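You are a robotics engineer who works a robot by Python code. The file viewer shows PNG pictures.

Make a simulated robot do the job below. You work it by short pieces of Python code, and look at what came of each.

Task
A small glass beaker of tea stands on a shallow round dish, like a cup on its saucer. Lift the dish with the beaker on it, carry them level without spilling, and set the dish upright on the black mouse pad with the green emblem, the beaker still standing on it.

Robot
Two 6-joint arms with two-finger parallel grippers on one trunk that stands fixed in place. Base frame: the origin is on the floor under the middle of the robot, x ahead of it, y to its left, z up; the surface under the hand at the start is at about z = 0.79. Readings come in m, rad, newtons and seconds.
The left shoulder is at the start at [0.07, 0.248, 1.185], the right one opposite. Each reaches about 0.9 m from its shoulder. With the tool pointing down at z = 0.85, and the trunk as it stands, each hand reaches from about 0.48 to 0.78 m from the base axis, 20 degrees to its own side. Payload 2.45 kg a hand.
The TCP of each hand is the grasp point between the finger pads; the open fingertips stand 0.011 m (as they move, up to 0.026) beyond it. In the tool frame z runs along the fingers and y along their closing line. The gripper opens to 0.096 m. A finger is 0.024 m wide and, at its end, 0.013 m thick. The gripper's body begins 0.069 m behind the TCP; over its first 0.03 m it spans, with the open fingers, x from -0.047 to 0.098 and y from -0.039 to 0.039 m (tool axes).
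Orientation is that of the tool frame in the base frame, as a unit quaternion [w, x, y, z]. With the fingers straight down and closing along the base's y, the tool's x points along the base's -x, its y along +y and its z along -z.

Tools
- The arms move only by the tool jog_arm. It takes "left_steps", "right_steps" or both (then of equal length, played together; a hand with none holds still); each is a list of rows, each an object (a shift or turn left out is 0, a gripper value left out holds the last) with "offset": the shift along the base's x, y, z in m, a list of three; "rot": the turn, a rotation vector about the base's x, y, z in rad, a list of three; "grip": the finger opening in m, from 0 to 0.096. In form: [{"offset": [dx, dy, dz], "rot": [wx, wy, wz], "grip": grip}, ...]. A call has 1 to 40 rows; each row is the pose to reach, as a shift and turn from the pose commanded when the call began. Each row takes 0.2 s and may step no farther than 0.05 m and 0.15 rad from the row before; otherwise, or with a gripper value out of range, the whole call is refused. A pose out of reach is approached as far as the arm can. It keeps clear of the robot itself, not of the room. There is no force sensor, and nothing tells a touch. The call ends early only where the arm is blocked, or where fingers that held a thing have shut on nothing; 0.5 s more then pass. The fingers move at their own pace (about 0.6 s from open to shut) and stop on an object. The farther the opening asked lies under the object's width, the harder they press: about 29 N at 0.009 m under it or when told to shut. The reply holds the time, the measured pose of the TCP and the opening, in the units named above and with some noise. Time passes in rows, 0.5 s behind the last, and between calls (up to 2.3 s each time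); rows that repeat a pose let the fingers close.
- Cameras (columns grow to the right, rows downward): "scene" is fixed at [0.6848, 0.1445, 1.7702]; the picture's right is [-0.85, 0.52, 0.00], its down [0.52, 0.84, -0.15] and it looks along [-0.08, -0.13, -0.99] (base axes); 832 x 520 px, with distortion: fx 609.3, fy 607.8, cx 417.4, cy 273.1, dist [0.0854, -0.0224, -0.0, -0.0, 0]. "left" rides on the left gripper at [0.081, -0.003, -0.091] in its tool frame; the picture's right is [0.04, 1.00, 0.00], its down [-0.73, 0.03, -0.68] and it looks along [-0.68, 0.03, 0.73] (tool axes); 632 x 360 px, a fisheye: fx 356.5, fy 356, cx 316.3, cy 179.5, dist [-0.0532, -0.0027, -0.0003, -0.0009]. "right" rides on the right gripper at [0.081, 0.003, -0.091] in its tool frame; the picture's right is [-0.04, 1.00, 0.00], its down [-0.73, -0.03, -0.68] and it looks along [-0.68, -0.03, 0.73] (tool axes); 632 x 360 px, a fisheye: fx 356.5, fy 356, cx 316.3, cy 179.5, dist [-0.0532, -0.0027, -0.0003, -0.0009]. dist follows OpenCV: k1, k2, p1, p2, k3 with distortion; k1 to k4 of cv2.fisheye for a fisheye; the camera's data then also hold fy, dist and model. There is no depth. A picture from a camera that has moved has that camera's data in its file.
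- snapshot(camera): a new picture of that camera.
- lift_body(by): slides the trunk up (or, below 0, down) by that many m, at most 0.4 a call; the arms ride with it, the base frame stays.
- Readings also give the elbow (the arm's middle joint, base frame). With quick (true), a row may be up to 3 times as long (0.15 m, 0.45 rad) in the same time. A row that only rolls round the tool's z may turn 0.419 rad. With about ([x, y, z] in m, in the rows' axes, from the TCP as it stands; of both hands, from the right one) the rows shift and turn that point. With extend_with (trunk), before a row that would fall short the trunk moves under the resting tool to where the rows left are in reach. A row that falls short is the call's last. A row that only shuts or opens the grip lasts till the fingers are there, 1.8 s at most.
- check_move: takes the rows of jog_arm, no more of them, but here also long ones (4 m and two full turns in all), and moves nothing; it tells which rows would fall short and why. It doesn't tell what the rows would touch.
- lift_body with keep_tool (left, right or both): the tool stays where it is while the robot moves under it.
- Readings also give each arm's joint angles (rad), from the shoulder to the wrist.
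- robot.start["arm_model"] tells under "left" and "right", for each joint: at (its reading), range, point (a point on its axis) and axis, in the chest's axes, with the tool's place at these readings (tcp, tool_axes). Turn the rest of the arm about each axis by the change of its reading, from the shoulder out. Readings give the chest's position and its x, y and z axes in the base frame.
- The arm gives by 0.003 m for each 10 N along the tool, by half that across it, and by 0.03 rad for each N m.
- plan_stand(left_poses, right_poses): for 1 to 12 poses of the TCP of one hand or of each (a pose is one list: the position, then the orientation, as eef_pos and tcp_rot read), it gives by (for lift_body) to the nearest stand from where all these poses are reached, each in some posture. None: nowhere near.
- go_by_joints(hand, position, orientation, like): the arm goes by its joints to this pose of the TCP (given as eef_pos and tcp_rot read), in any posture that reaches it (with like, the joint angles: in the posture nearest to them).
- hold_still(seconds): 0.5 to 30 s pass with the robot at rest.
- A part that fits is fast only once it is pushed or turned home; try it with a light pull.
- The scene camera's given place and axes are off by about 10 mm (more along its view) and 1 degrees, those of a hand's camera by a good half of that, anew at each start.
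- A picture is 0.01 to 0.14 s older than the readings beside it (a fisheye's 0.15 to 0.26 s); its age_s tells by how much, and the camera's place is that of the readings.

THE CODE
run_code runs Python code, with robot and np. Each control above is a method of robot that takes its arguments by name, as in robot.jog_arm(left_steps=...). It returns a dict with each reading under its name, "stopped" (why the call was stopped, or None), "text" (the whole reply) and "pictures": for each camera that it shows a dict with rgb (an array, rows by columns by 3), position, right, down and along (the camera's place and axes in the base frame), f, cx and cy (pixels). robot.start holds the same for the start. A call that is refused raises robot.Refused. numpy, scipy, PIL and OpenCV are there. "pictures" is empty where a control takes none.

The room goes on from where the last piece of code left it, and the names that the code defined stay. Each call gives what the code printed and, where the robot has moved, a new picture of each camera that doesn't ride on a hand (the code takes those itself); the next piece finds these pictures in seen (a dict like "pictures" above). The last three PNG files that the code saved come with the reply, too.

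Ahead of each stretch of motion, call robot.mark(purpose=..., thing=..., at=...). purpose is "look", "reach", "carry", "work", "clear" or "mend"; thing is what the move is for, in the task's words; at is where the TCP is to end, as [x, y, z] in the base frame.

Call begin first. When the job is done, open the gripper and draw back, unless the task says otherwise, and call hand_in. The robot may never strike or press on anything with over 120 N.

Request:
begin()

```text
The code runs in /workdir/runs/start0.
t: 0.0
left_eef_pos: [0.5776, 0.2522, 1.1234]
left_tcp_rot: [0.0, 0.0, 1.0, 0.0]
left_finger_gap: 0.096
left_joint angles: [2.573, 0.009, 0.0, 1.609, -0.009, -0.96, 0.0]
left_elbow: [0.3001, 0.2515, 1.4866]
right_eef_pos: [0.6128, -0.1984, 1.0904]
right_tcp_rot: [-0.001, 0.0, 1.0, 0.0]
right_finger_gap: 0.096
right_joint angles: [2.442, -0.115, 0.0, 1.468, 0.106, -0.97, 0.014]
right_elbow: [0.333, -0.205, 1.4503]
trunk travel left (down, up): [-0.669, 0.171]
chest position: [0.0044, 0.0009, 1.1845]
chest axes: [[1.0, 0.0, -0.0042], [0.0, 1.0, -0.0003], [0.0042, 0.0003, 1.0]]
at 0 s; pictures: scene
```

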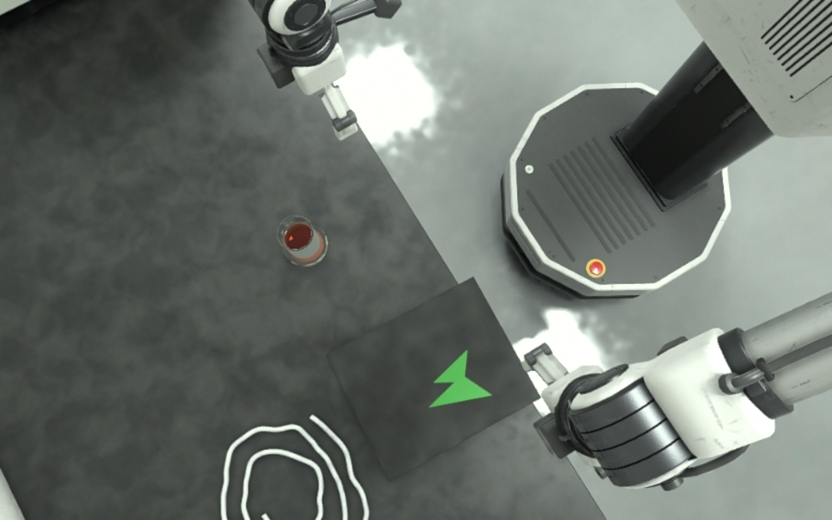

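```python
from PIL import Image
import cv2
print(robot.start.keys())
s=robot.start['pictures']['scene']
print({k:v for k,v in s.items() if k!='rgb'})
Image.fromarray(s['rgb'][195:290,255:350]).resize((950,950),Image.BICUBIC).save('a.png')
L=robot.snapshot(camera='left'); R=robot.snapshot(camera='right')
print(L.keys())
Image.fromarray(L['pictures']['left']['rgb']).resize((1264,720),Image.BICUBIC).save('l.png')
Image.fromarray(R['pictures']['right']['rgb']).resize((1264,720),Image.BICUBIC).save('r.png')
print({k:v for k,v in R['pictures']['right'].items() if k!='rgb'})
print(robot.start['arm_model'])
```

```text
dict_keys(['stopped', 'text', 't', 'left_eef_pos', 'left_tcp_rot', 'left_finger_gap', 'left_joint angles', 'left_elbow', 'right_eef_pos', 'right_tcp_rot', 'right_finger_gap', 'right_joint angles', 'right_elbow', 'trunk travel left (down, up)', 'chest position', 'chest axes', 'pictures', 'arm_model'])
{'position': array([0.6848, 0.1445, 1.7702]), 'right': array([-0.8512,  0.5249,  0.    ]), 'down': array([ 0.519 ,  0.8415, -0.1502]), 'along': array([-0.0788, -0.1278, -0.9887]), 'f': 609.3, 'cx': 417.4, 'cy': 273.1, 'fy': 607.8, 'dist': array([ 0.0854, -0.0224, -0.    , -0.    ,  0.    ]), 'model': 'radial', 'age_s': 0.015}
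dict_keys(['stopped', 'text', 'taken', 'pictures'])
{'position': array([ 0.5319, -0.194 ,  1.182 ]), 'right': array([ 4.040e-02,  9.992e-01, -3.000e-04]), 'down': array([ 0.7352, -0.0295,  0.6772]), 'along': array([ 0.6766, -0.0275, -0.7358]), 'f': 356.5, 'cx': 316.3, 'cy': 179.5, 'fy': 356.0, 'dist': array([-0.0532, -0.0027, -0.0003, -0.0009]), 'model': 'fisheye', 'age_s': 0.168}
{'left': {'at': [2.57262, 0.00838, 0.0, 1.60972, -0.00838, -0.95923, 0.00017], 'range': [[-1.15192, 2.96706], [-0.40143, 2.56563], [0.0, 0.0], [0.03491, 2.51327], [-2.86234, 2.86234], [-2.00713, 2.00713], [-3.00197, 3.00197]], 'point': [[0.065, 0.1756, 0.0006], [0.065, 0.2479, 0.0006], [0.1254, 0.2489, 0.0958], [0.2924, 0.251, 0.3014], [0.3919, 0.2513, 0.2704], [0.5661, 0.2512, 0.1502], [0.5666, 0.2512, 0.0952]], 'axis': [[0.0, -1.0, -0.0003], [-0.8447, -0.0001, 0.5353], [0.0, 0.0, 0.0], [-0.0045, 1.0, -0.0069], [-0.8232, 0.0002, 0.5677], [-0.0002, -1.0, 0.0], [-0.0079, 0.0, 1.0]], 'slides': [False, False, False, False, False, False, False], 'tcp': [0.5678, 0.2512, -0.0563], 'tool_axes': [[-1.0, 0.0001, -0.0079], [0.0001, 1.0, 0.0], [0.0079, 0.0, -1.0]]}, 'right': {'at': [2.44172, -0.11484, 0.0, 1.4673, 0.10612, -0.97075, 0.01449], 'range': [[-1.15192, 2.96706], [-0.40143, 2.56563], [0.0, 0.0], [0.03491, 2.51327], [-2.86234, 2.86234], [-2.00713, 2.00713], [-3.00197, 3.00197]], 'point': [[0.065, -0.1762, 0.0005], [0.065, -0.2485, 0.0005], [0.1368, -0.2356, 0.0864], [0.3281, -0.2055, 0.2672], [0.4278, -0.2008, 0.2371], [0.6033, -0.1983, 0.1189], [0.6037, -0.1983, 0.0639]], 'axis': [[0.0, -1.0, -0.0003], [0.7676, 0.0002, -0.6409], [0.0, 0.0, 0.0], [-0.0735, 0.9934, -0.0877], [0.8293, 0.012, -0.5587], [0.0144, -0.9999, -0.0001], [0.0073, 0.0002, -1.0]], 'slides': [False, False, False, False, False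, False, False], 'tcp': [0.6048, -0.1982, -0.0877], 'tool_axes': [[-1.0, 0.0, -0.0073], [0.0, 1.0, 0.0002], [0.0073, 0.0002, -1.0]]}}
at 0 s; pictures: a.png, l.png, r.png
```

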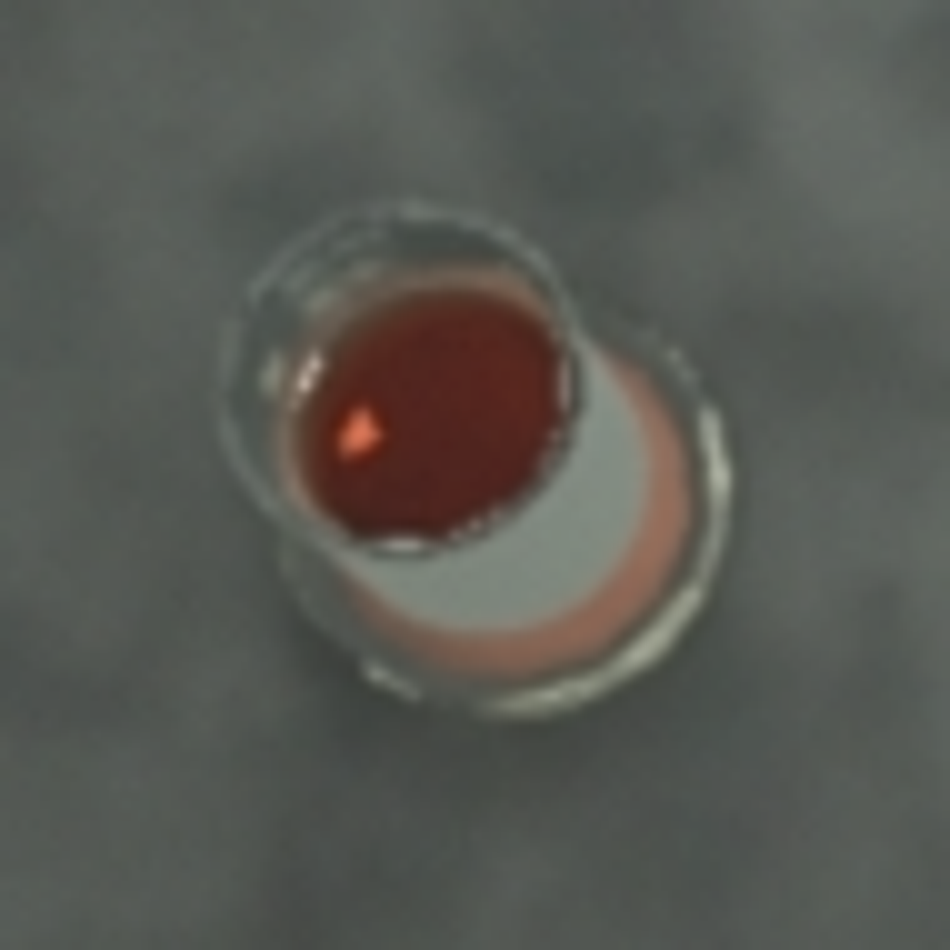

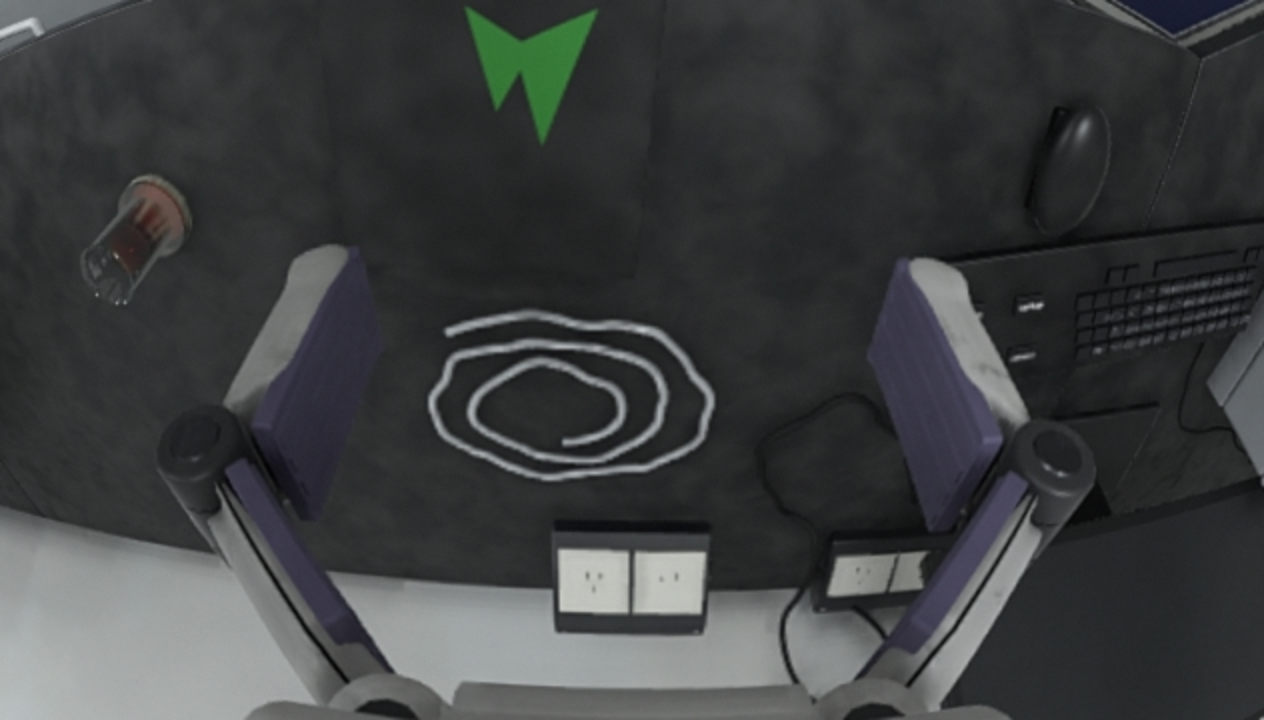

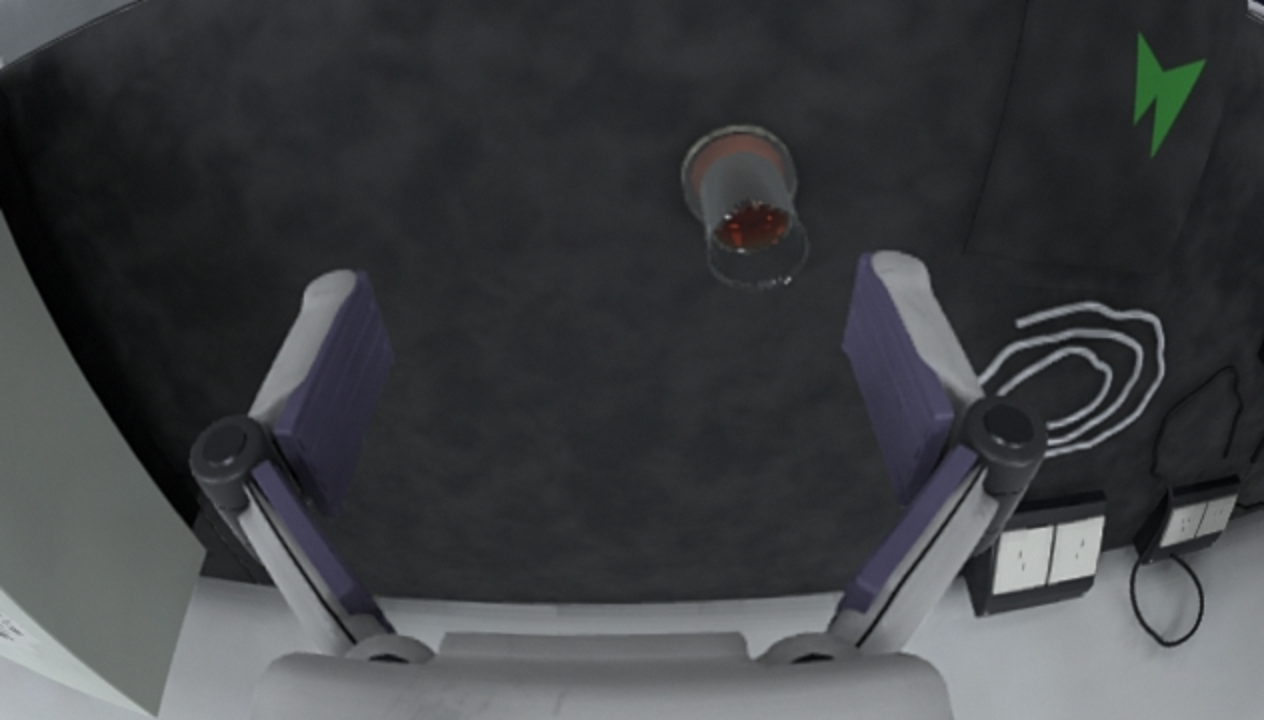

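```python
l=L['pictures']['left']; r=R['pictures']['right']
def ray(c,u,v):
    K=np.array([[c['f'],0,c['cx']],[0,c['fy'],c['cy']],[0,0,1.]])
    p=np.array([[[u,v]]],float)
    if c['model']=='fisheye': n=cv2.fisheye.undistortPoints(p,K,np.array(c['dist'],float))[0,0]
    else: n=cv2.undistortPoints(p,K,np.array(c['dist'],float))[0,0]
    d=n[0]*c['right']+n[1]*c['down']+c['along']
    return d/np.linalg.norm(d)
def onz(c,u,v,z):
    d=ray(c,u,v); return c['position']+d*(z-c['position'][2])/d[2]
def proj(c,P):
    P=np.atleast_2d(np.array(P,float))-c['position']
    X=np.stack([P@c['right'],P@c['down'],P@c['along']],1)
    K=np.array([[c['f'],0,c['cx']],[0,c['fy'],c['cy']],[0,0,1.]])
    if c['model']=='fisheye': return cv2.fisheye.projectPoints(X[None],np.zeros(3),np.zeros(3),K,np.array(c['dist'],float))[0][0]
    return cv2.projectPoints(X,np.zeros(3),np.zeros(3),K,np.array(c['dist'],float))[0][:,0]
def tri(obs):
    A=np.zeros((3,3));b=np.zeros(3)
    for c,u,v in obs:
        d=ray(c,u,v);M=np.eye(3)-np.outer(d,d);A+=M;b+=M@c['position']
    P=np.linalg.solve(A,b)
    return P,[np.round(proj(c,P)[0]-[u,v],1) for c,u,v in obs]
def crop(c,x0,y0,x1,y1,name,k=10,gain=1.0):
    a=np.clip(c['rgb'][y0:y1,x0:x1].astype(float)*gain,0,255).astype(np.uint8)
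    im=Image.fromarray(a).resize(((x1-x0)*k,(y1-y0)*k),Image.BICUBIC); im.save(name); return im
crop(r,325,55,420,150,'r.png',gain=1.8)
crop(l,25,75,110,160,'l.png',gain=1.8)
crop(s,310,260,560,490,'a.png',k=4,gain=1.6)
h=lambda u:(u+.5)/2-.5
print(tri([(s,467,350),(l,h(465),h(6)),(r,h(1139),h(31))]))
print(tri([(s,492,395),(l,h(599),h(9)),(r,h(1207),h(58))]))
print(tri([(s,429,407),(l,h(542),h(146)),(r,h(1152),h(159))]))
print(tri([(s,433,382),(l,h(497),h(111)),(r,h(1134),h(126))]))
for z in(.79,.80,.81):
    print(onz(s,305.3,243.7,z),onz(r,h(739),h(179),z),onz(l,h(155),h(215),z))
```

```text
(array([0.60480727, 0.15605015, 0.77657084]), [array([-3.8, -4.5]), array([5.6, 2.4]), array([ 2. , -2.6])])
(array([0.60915639, 0.23898592, 0.77372122]), [array([-3.4, -3.5]), array([4.9, 2.8]), array([ 1.1, -2.6])])
(array([0.70590407, 0.20169816, 0.77612401]), [array([-4. , -3.3]), array([4. , 1.6]), array([ 1.7, -2.5])])
(array([0.67995883, 0.17188057, 0.77620573]), [array([-4.1, -3.3]), array([4., 2.]), array([ 2. , -3.1])])
[ 0.73703462 -0.11982097  0.79      ] [ 0.74213022 -0.13657224  0.79      ] [ 0.73875932 -0.13333639  0.79      ]
[ 0.73650173 -0.11712437  0.8       ] [ 0.73676721 -0.13803723  0.8       ] [ 0.73298014 -0.12428352  0.8       ]
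[ 0.73596883 -0.11442777  0.81      ] [ 0.73140419 -0.13950223  0.81      ] [ 0.72720096 -0.11523065  0.81      ]
at 0 s; pictures: r.png, l.png, a.png
```

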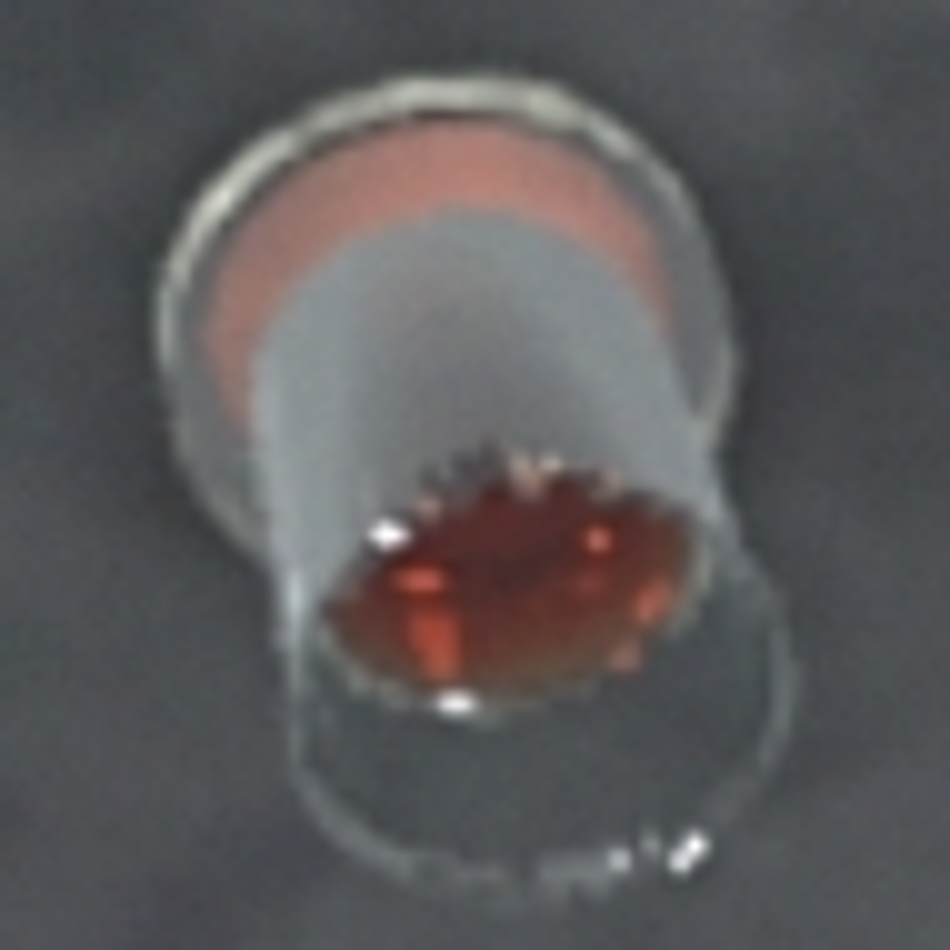

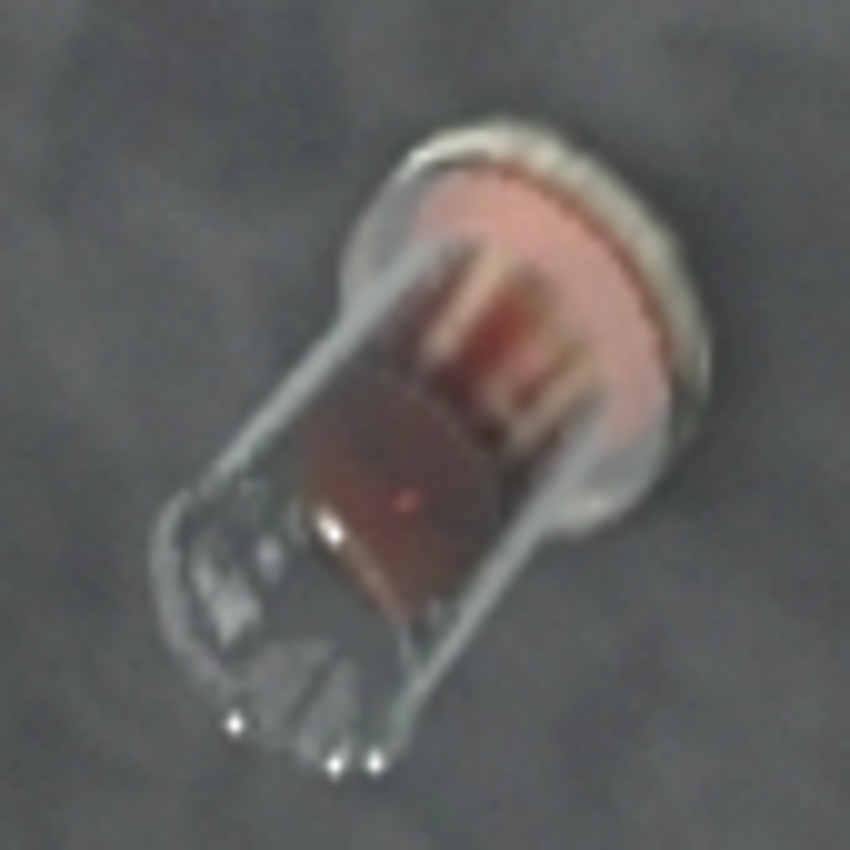

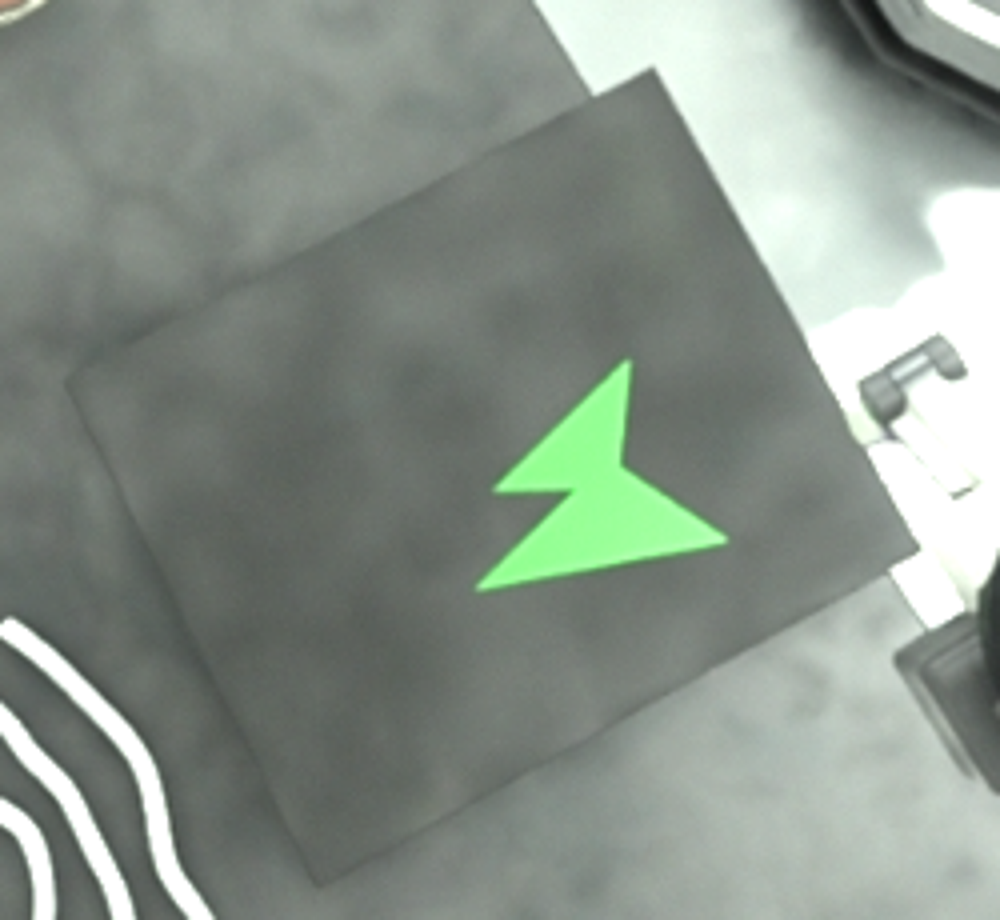

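```python
def avg(cam,n=8):
    ps=[robot.snapshot(camera=cam)['pictures'][cam] for _ in range(n)]
    c=dict(ps[-1]); c['rgb']=np.mean([p['rgb'].astype(float) for p in ps],0)
    for k in('position','right','down','along'): c[k]=np.mean([p[k] for p in ps],0)
    print(cam,np.std([p['rgb'].astype(float) for p in ps],0).mean())
    return c
s0=avg('scene');l0=avg('left');r0=avg('right')
def full(c,name,k=2,g=0.6):
    a=(np.clip(c['rgb']/255.,0,1)**g*255).astype(np.uint8)
    Image.fromarray(a).resize((a.shape[1]*k,a.shape[0]*k),Image.BICUBIC).save(name)
full(s0,'a.png');full(l0,'l.png',3);full(r0,'r.png',3)
print(robot.snapshot(camera='scene')['text'])
```

```text
scene 0.6990548305951586
left 3.8512777863682928
right 2.9341518551653
taken
at 0 s; pictures: a.png, l.png, r.png
```

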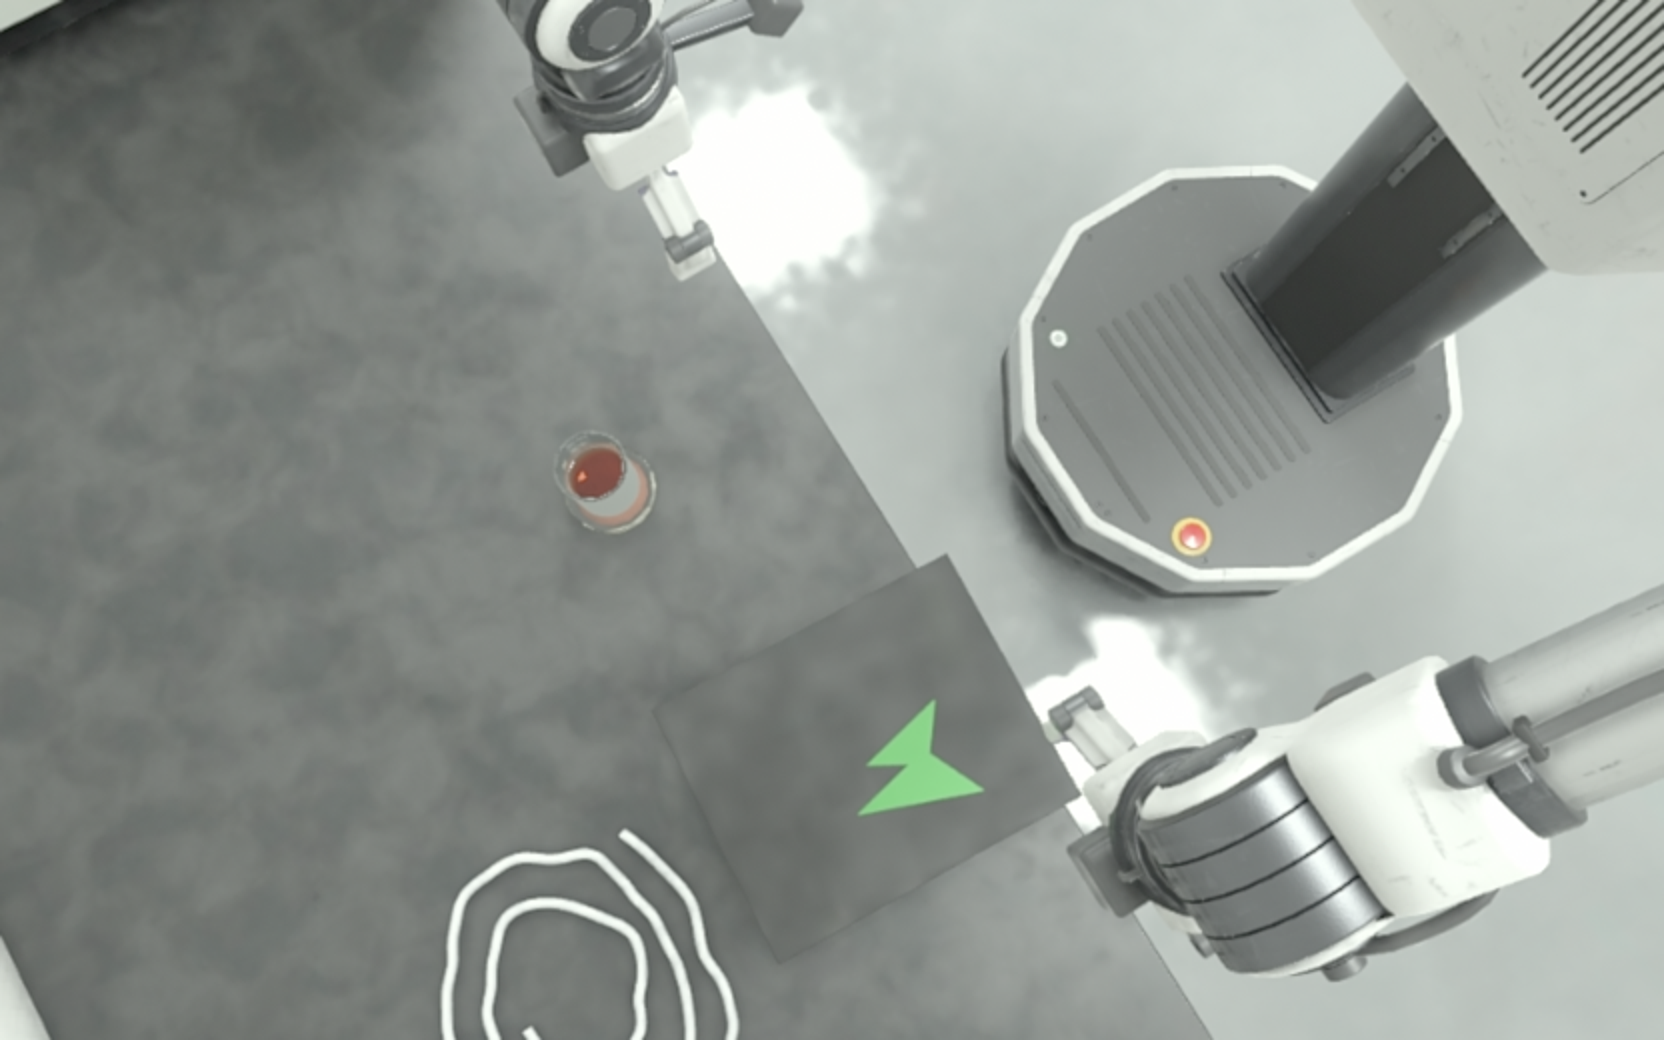

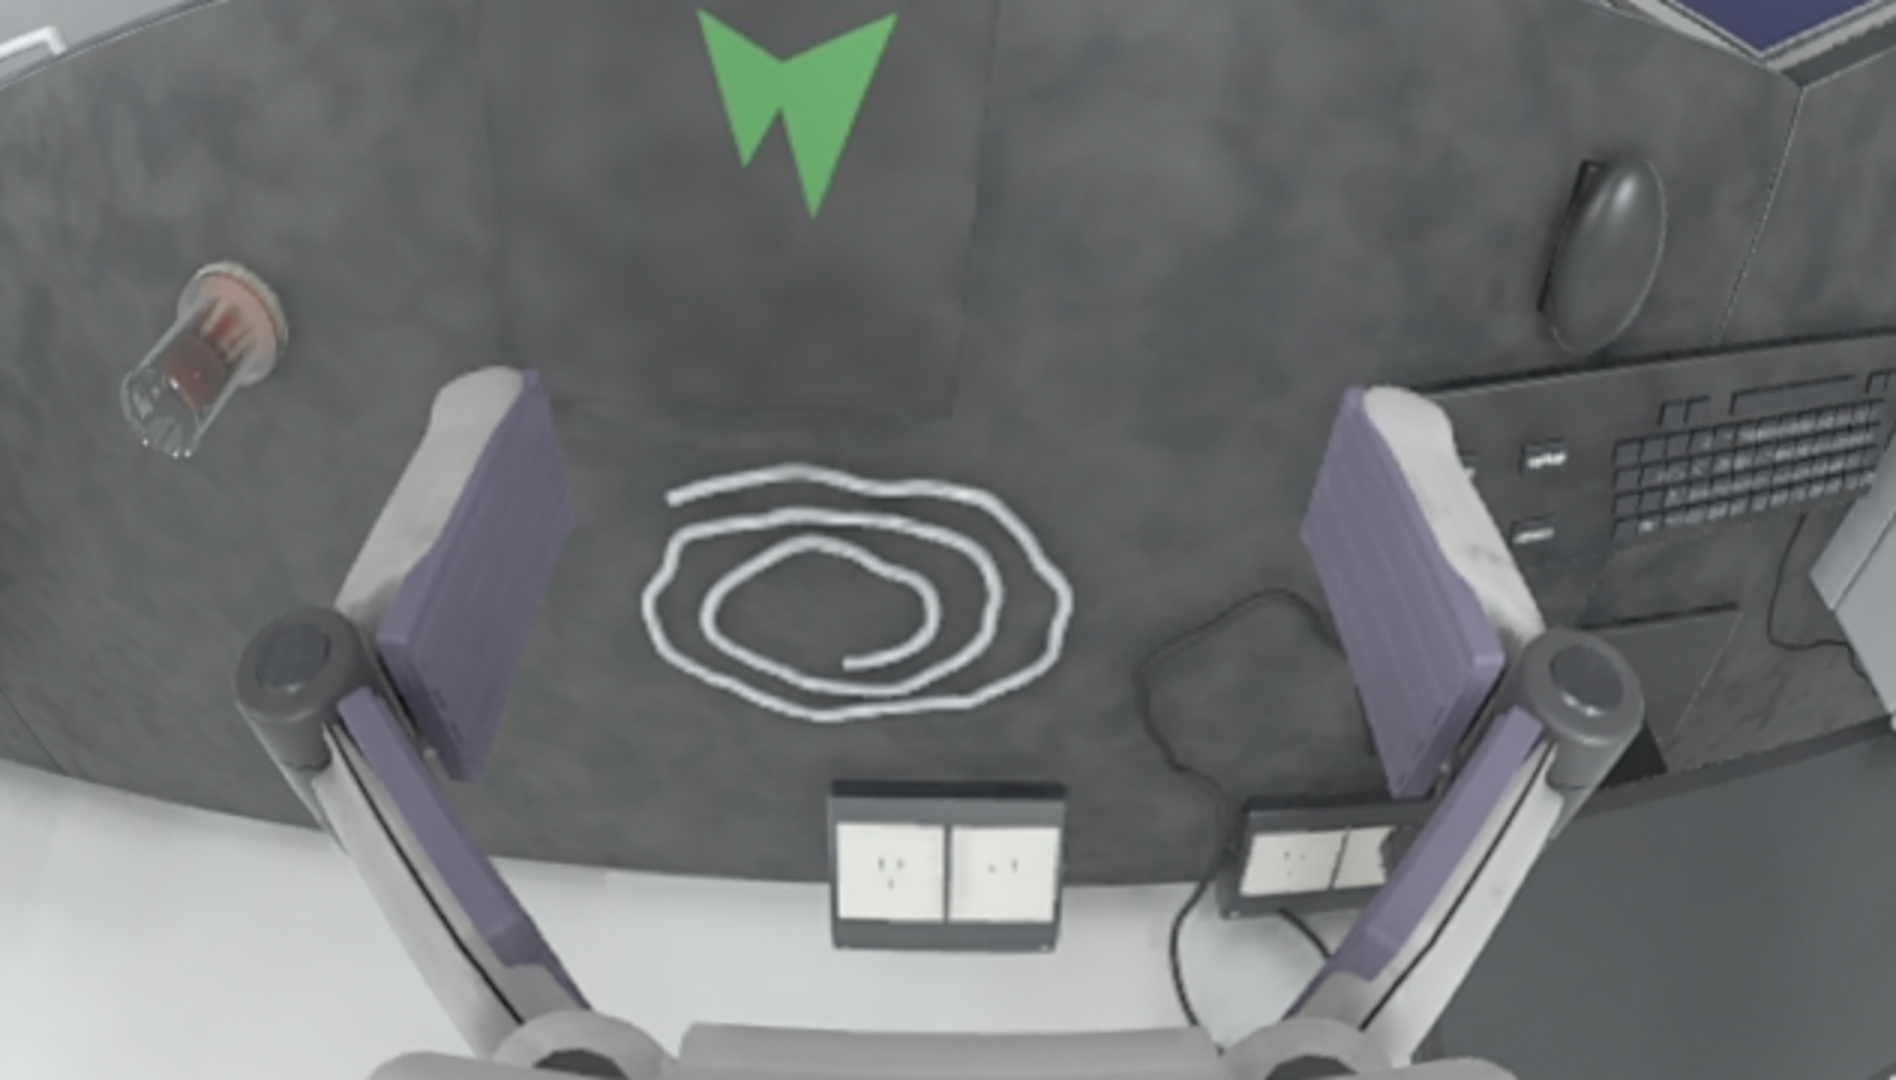

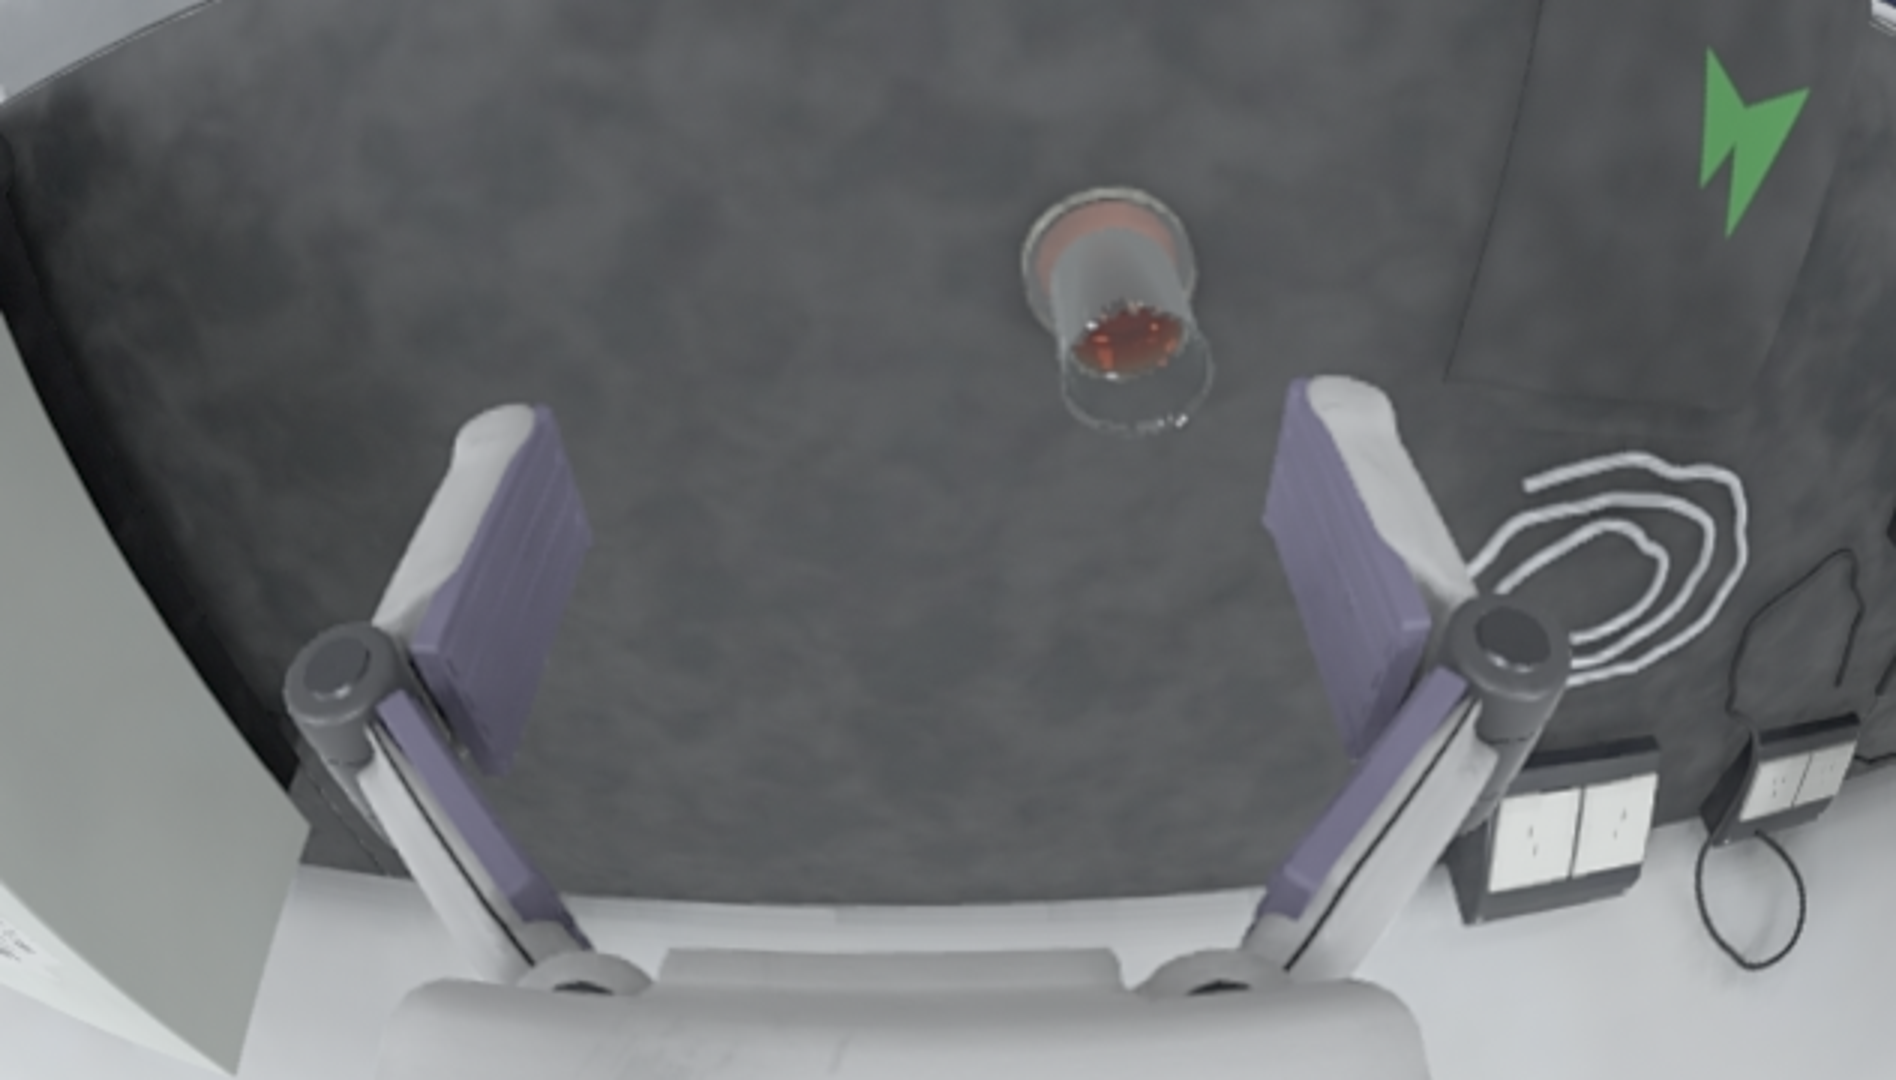

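```python
from scipy.optimize import least_squares
from scipy.spatial.transform import Rotation as Rot
def q2R(q): return Rot.from_quat([q[1],q[2],q[3],q[0]]).as_matrix()
def R2q(R):
    q=Rot.from_matrix(R).as_quat(); return [q[3],q[0],q[1],q[2]]
st=robot.start
l0['R']=q2R(st['left_tcp_rot']);l0['p']=np.array(st['left_eef_pos'])
r0['R']=q2R(st['right_tcp_rot']);r0['p']=np.array(st['right_eef_pos'])
s0['R']=np.eye(3)
s0['cam']=0;l0['cam']=1;r0['cam']=2
def corr(c,e):
    d=dict(c); Rt=c['R']; dR=Rot.from_rotvec(Rt@e[3:]).as_matrix()
    d['position']=c['position']+Rt@e[:3]
    for k in('right','down','along'): d[k]=dR@c[k]
    return d
k2=lambda u,v:((u+.5)/2-.5,(v+.5)/2-.5)
k3=lambda u,v:((u+.5)/3-.5,(v+.5)/3-.5)
pts={'A':[(s0,k2(935,699)),(l0,k3(697,8)),(r0,k3(1708,46))],
'B':[(s0,k2(985,790)),(l0,k3(898,13)),(r0,k3(1811,87))],
'C':[(s0,k2(857,815)),(l0,k3(813,220)),(r0,k3(1728,239))],
'D':[(s0,k2(866,766)),(l0,k3(745,167)),(r0,k3(1701,190))],
'E':[(s0,k2(931,752)),(l0,k3(782,61)),(r0,k3(1745,106))],
'F':[(s0,k2(907,765)),(l0,k3(780,107)),(r0,k3(1735,144))],
'P1':[(s0,k2(653,711)),(r0,k3(1447,379))],
'P2':[(s0,k2(779,963)),(l0,k3(953,415))],
'c1':[(s0,k2(622,832)),(l0,k3(669,499)),(r0,k3(1525,486))],
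'c2':[(s0,k2(527,1031)),(l0,k3(845,663))],
'k1':[(l0,k3(837,823)),(r0,k3(1492,800))],
'k2':[(l0,k3(838,917)),(r0,k3(1489,891))],
'k3':[(l0,k3(1060,827)),(r0,k3(1655,772))],
'k4':[(l0,k3(1053,921)),(r0,k3(1638,863))]}
fing=[(r0,-1,[(548,408),(592,540),(437,652),(510,770)]),(r0,1,[(1290,381),(1263,520),(1403,627),(1352,757)]),
(l0,-1,[(538,372),(577,520),(407,640),(474,778)]),(l0,1,[(1347,390),(1301,532),(1478,660),(1395,795)])]
names=list(pts)
P0=np.array([tri([(c,*uv) for c,uv in pts[n]])[0] for n in names])
sig=np.array([[.007,.007,.012,.012,.012,.012],[.004]*3+[.007]*3,[.004]*3+[.007]*3])
def res(x):
    E=x[:18].reshape(3,6);f=x[18:23];P=x[23:].reshape(-1,3);o=[(E/sig).ravel()]
    for n,p in zip(names,P):
        for c,uv in pts[n]: o.append((proj(corr(c,E[c['cam']]),p)[0]-uv)/0.6)
        if n[0] in 'ABCDEFP': o.append([(p[2]-f[4])/.0005])
    for c,sg,uvs in fing:
        Q=np.array([[f[0],sg*.048,f[1]],[-f[0],sg*.048,f[1]],[f[2],sg*.048,f[3]],[-f[2],sg*.048,f[3]]])@c['R'].T+c['p']
        o.append(((proj(corr(c,E[c['cam']]),Q)-np.array([k3(*u) for u in uvs]))/1.5).ravel())
    o.append([(f[1]-.011)/.001,(f[4]-.793)/.008])
    return np.concatenate(o)
x0=np.r_[np.zeros(18),.009,.011,.012,-.03,.79,P0.ravel()]
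sol=least_squares(res,x0,x_scale=.01)
np.set_printoptions(precision=4,suppress=True,linewidth=150)
E=sol.x[:18].reshape(3,6);print(sol.cost,E,sol.x[18:23])
cov=np.linalg.inv(sol.jac.T@sol.jac);print(np.sqrt(np.diag(cov))[:23])
for n,p in zip(names,sol.x[23:].reshape(-1,3)):print(n,p)
sc,lc,rc=corr(s0,E[0]),corr(l0,E[1]),corr(r0,E[2])
print(tri([(sc,305.3,243.7),(rc,h(739),h(179)),(lc,h(155),h(215))]))
print(tri([(sc,294.7,232.5),(rc,379,122.3),(lc,53,138)]))
crop(r0,325,55,420,150,'r.png',gain=1.8)
crop(l0,25,75,110,160,'l.png',gain=1.8)
crop(s0,240,0,420,150,'a.png',k=7,gain=1.3)
```

```text
23.80350851812128 [[-0.0004 -0.003  -0.0005 -0.0084 -0.0002  0.0038]
 [-0.0059  0.001   0.0018 -0.0019 -0.0014  0.0108]
 [ 0.0034  0.0026 -0.0049 -0.0019  0.0033 -0.0022]] [ 0.0116  0.0111  0.0109 -0.0309  0.7859]
[0.006  0.006  0.0046 0.0061 0.0062 0.0042 0.0005 0.0006 0.0011 0.004  0.0041 0.0038 0.0005 0.0005 0.0011 0.0032 0.0042 0.0024 0.0003 0.0009 0.0002
 0.001  0.0027]
A [0.6032 0.1523 0.786 ]
B [0.6075 0.2337 0.7859]
C [0.7038 0.1974 0.786 ]
D [0.6781 0.1686 0.786 ]
E [0.6285 0.1864 0.7859]
F [0.6499 0.185  0.7859]
P1 [0.7994 0.0426 0.7857]
P2 [0.8118 0.261  0.7857]
c1 [0.8674 0.1115 0.7864]
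c2 [1.0001 0.2014 0.7848]
k1 [1.1561 0.1895 0.8051]
k2 [1.204  0.1904 0.8582]
k3 [1.1483 0.3486 0.8094]
k4 [1.2142 0.3484 0.8543]
(array([ 0.7388, -0.1316,  0.7908]), [array([-0.7,  0.1]), array([ 0.6, -0.3]), array([-0.2, -0.3])])
(array([ 0.7388, -0.1316,  0.8715]), [array([-0.2,  0.3]), array([0.2, 1.7]), array([-0.3, -1.4])])
at 0 s; pictures: r.png, l.png, a.png
```

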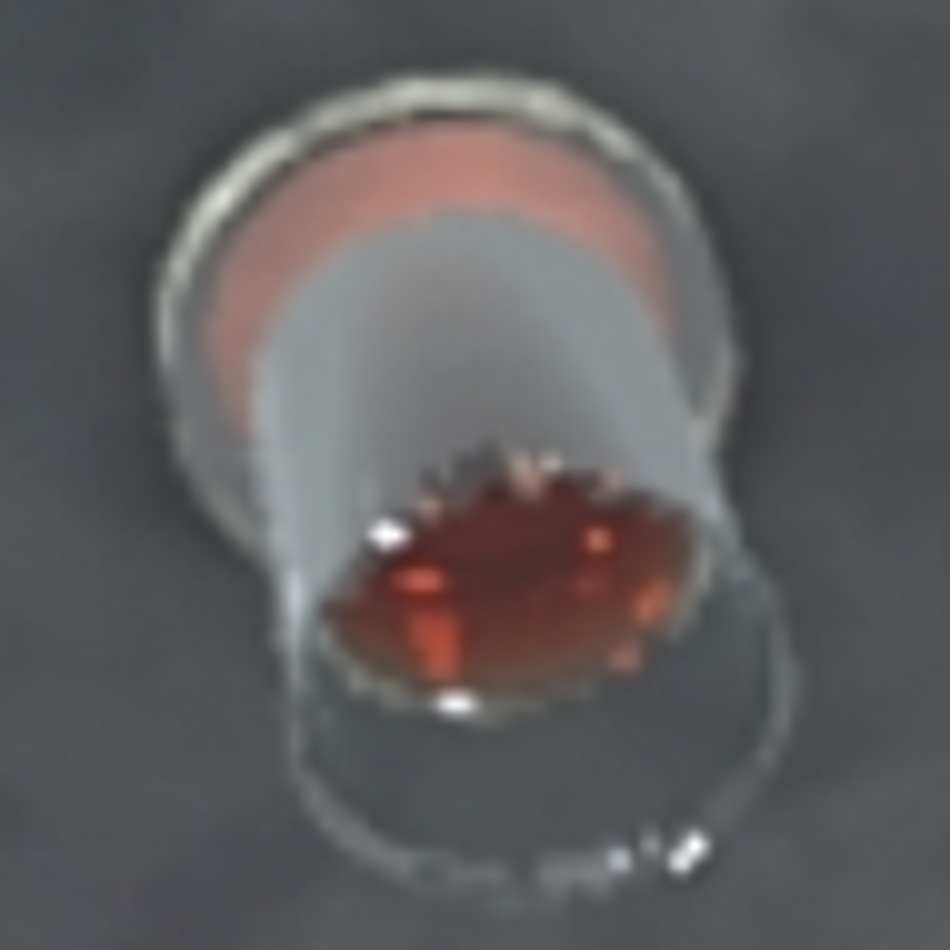

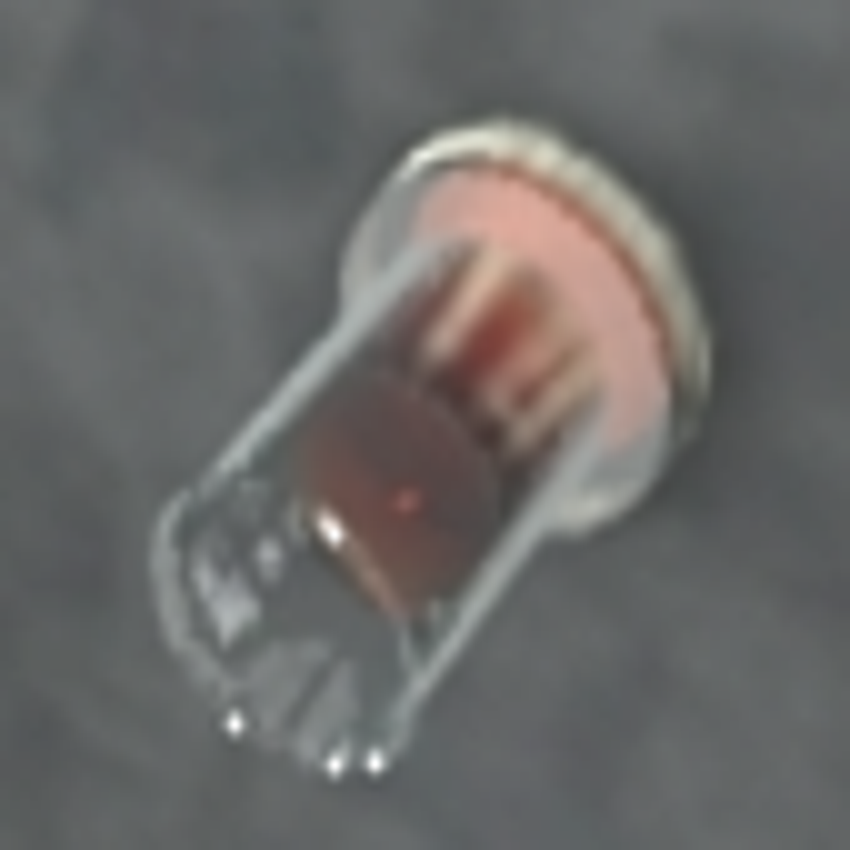

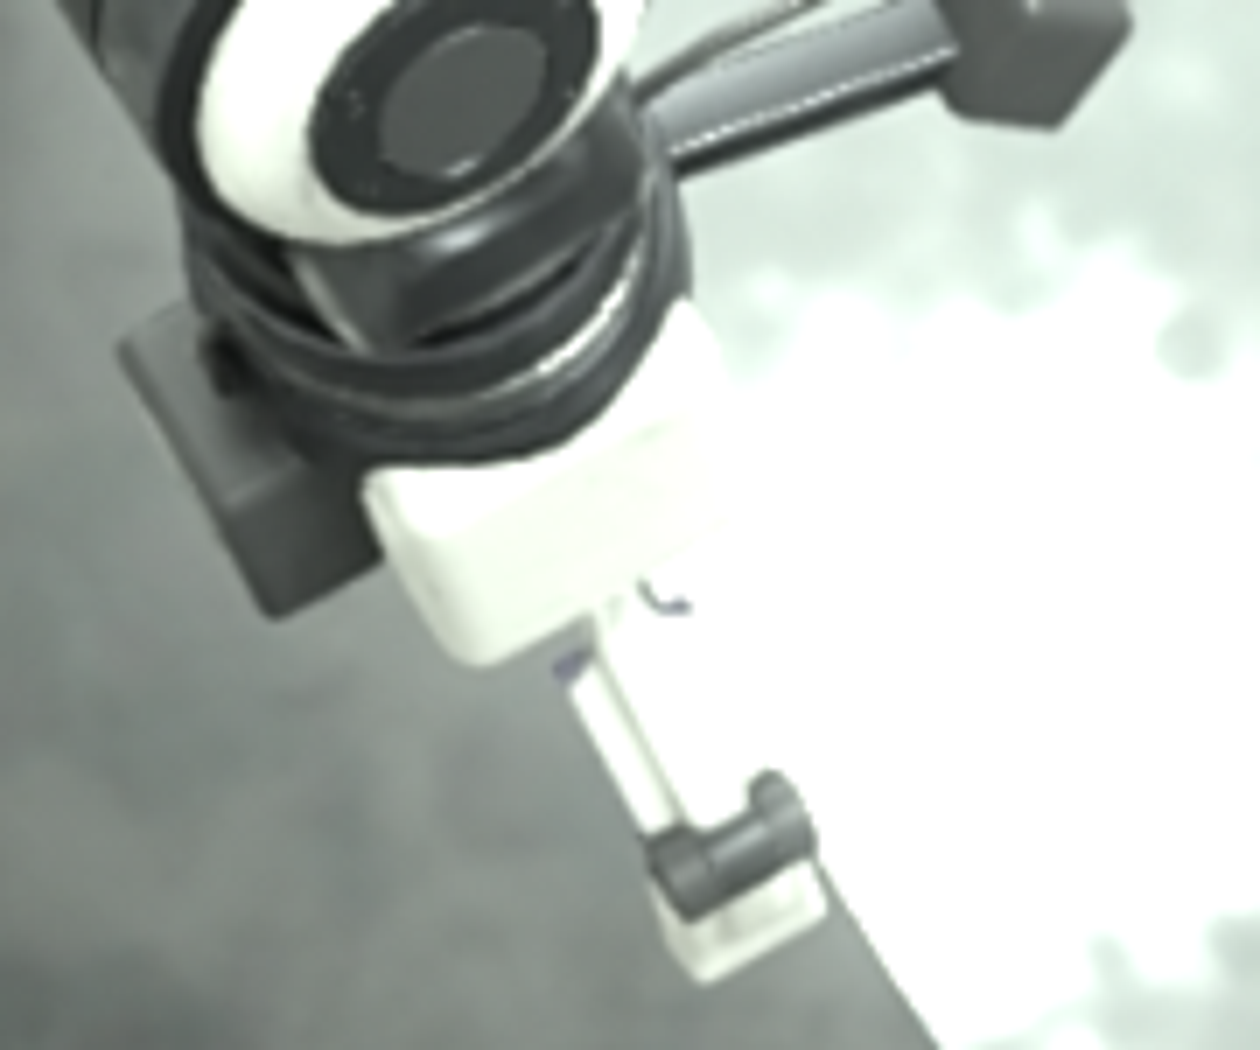

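```python
from PIL import ImageDraw
def circ(x,y,z,r,n=120):
    t=np.linspace(0,2*np.pi,n); return np.c_[x+r*np.cos(t),y+r*np.sin(t),np.full(n,z)]
def over(c,box,name,curves,k=10,gain=1.8,dots=True):
    im=crop(c,*box,name,k=k,gain=gain);d=ImageDraw.Draw(im)
    for P,col in curves:
        uv=(proj(c,P)+.5-box[:2])*k-.5
        if dots:
            for u,v in uv:d.ellipse([u-1.3,v-1.3,u+1.3,v+1.3],fill=col)
        else:d.line([tuple(p) for p in uv],fill=col)
    im.save(name)
cx,cy=.7388,-.1316
cv=[(circ(cx,cy,.796,.0365),'red'),(circ(cx,cy,.784,.0365),'cyan'),(circ(cx,cy,.8715,.0265),'yellow')]
over(rc,(325,55,420,150),'r.png',cv);over(lc,(25,75,110,160),'l.png',cv);over(sc,(255,195,350,290),'a.png',cv,gain=1.3)
# gripper points in tool frame, given tool y
def ontool(c,u,v,R,p,ax,val):
    o=R.T@(c['position']-p);d=R.T@ray(c,u,v);return o+d*(val-o[ax])/d[ax]
k7=lambda u,v:(240+(u+.5)/7-.5,(v+.5)/7-.5)
for nm,uv,ax,val in[('tip-',(705,985),2,.011),('tip+',(826,912),2,.011),('box low',(272,620),0,-.047),('box up',(222,510),0,-.047),('box up2',(118,348),0,-.047),('white low',(475,667),1,.039),('white up',(425,530),1,.039),('cam',(1057,128),1,.018),('cam2',(1132,22),1,.018),('cam3',(955,118),1,.018),('brk',(680,180),1,.012)]:
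    print(nm,ontool(sc,*k7(*uv),r0['R'],r0['p'],ax,val))
for uv in[(947,554),(1080,797),(917,568),(720,255),(1212,1038)]:print(onz(sc,*k2(*uv),.785))
```

```text
tip- [-0.0116  0.0609  0.011 ]
tip+ [0.0124 0.0605 0.011 ]
box low [-0.047   0.0381 -0.1205]
box up [-0.047   0.0472 -0.1669]
box up2 [-0.047   0.0157 -0.1574]
white low [-0.0236  0.039  -0.0822]
white up [-0.0226  0.039  -0.1231]
cam [ 0.0901  0.018  -0.0944]
cam2 [ 0.1035  0.018  -0.1091]
cam3 [ 0.074   0.018  -0.1105]
brk [ 0.0338  0.012  -0.1212]
[0.5319 0.0583 0.785 ]
[0.5466 0.2765 0.785 ]
[0.5589 0.0554 0.785 ]
[ 0.559  -0.2592  0.785 ]
[0.5604 0.4745 0.785 ]
at 0 s; pictures: r.png, l.png, a.png
```

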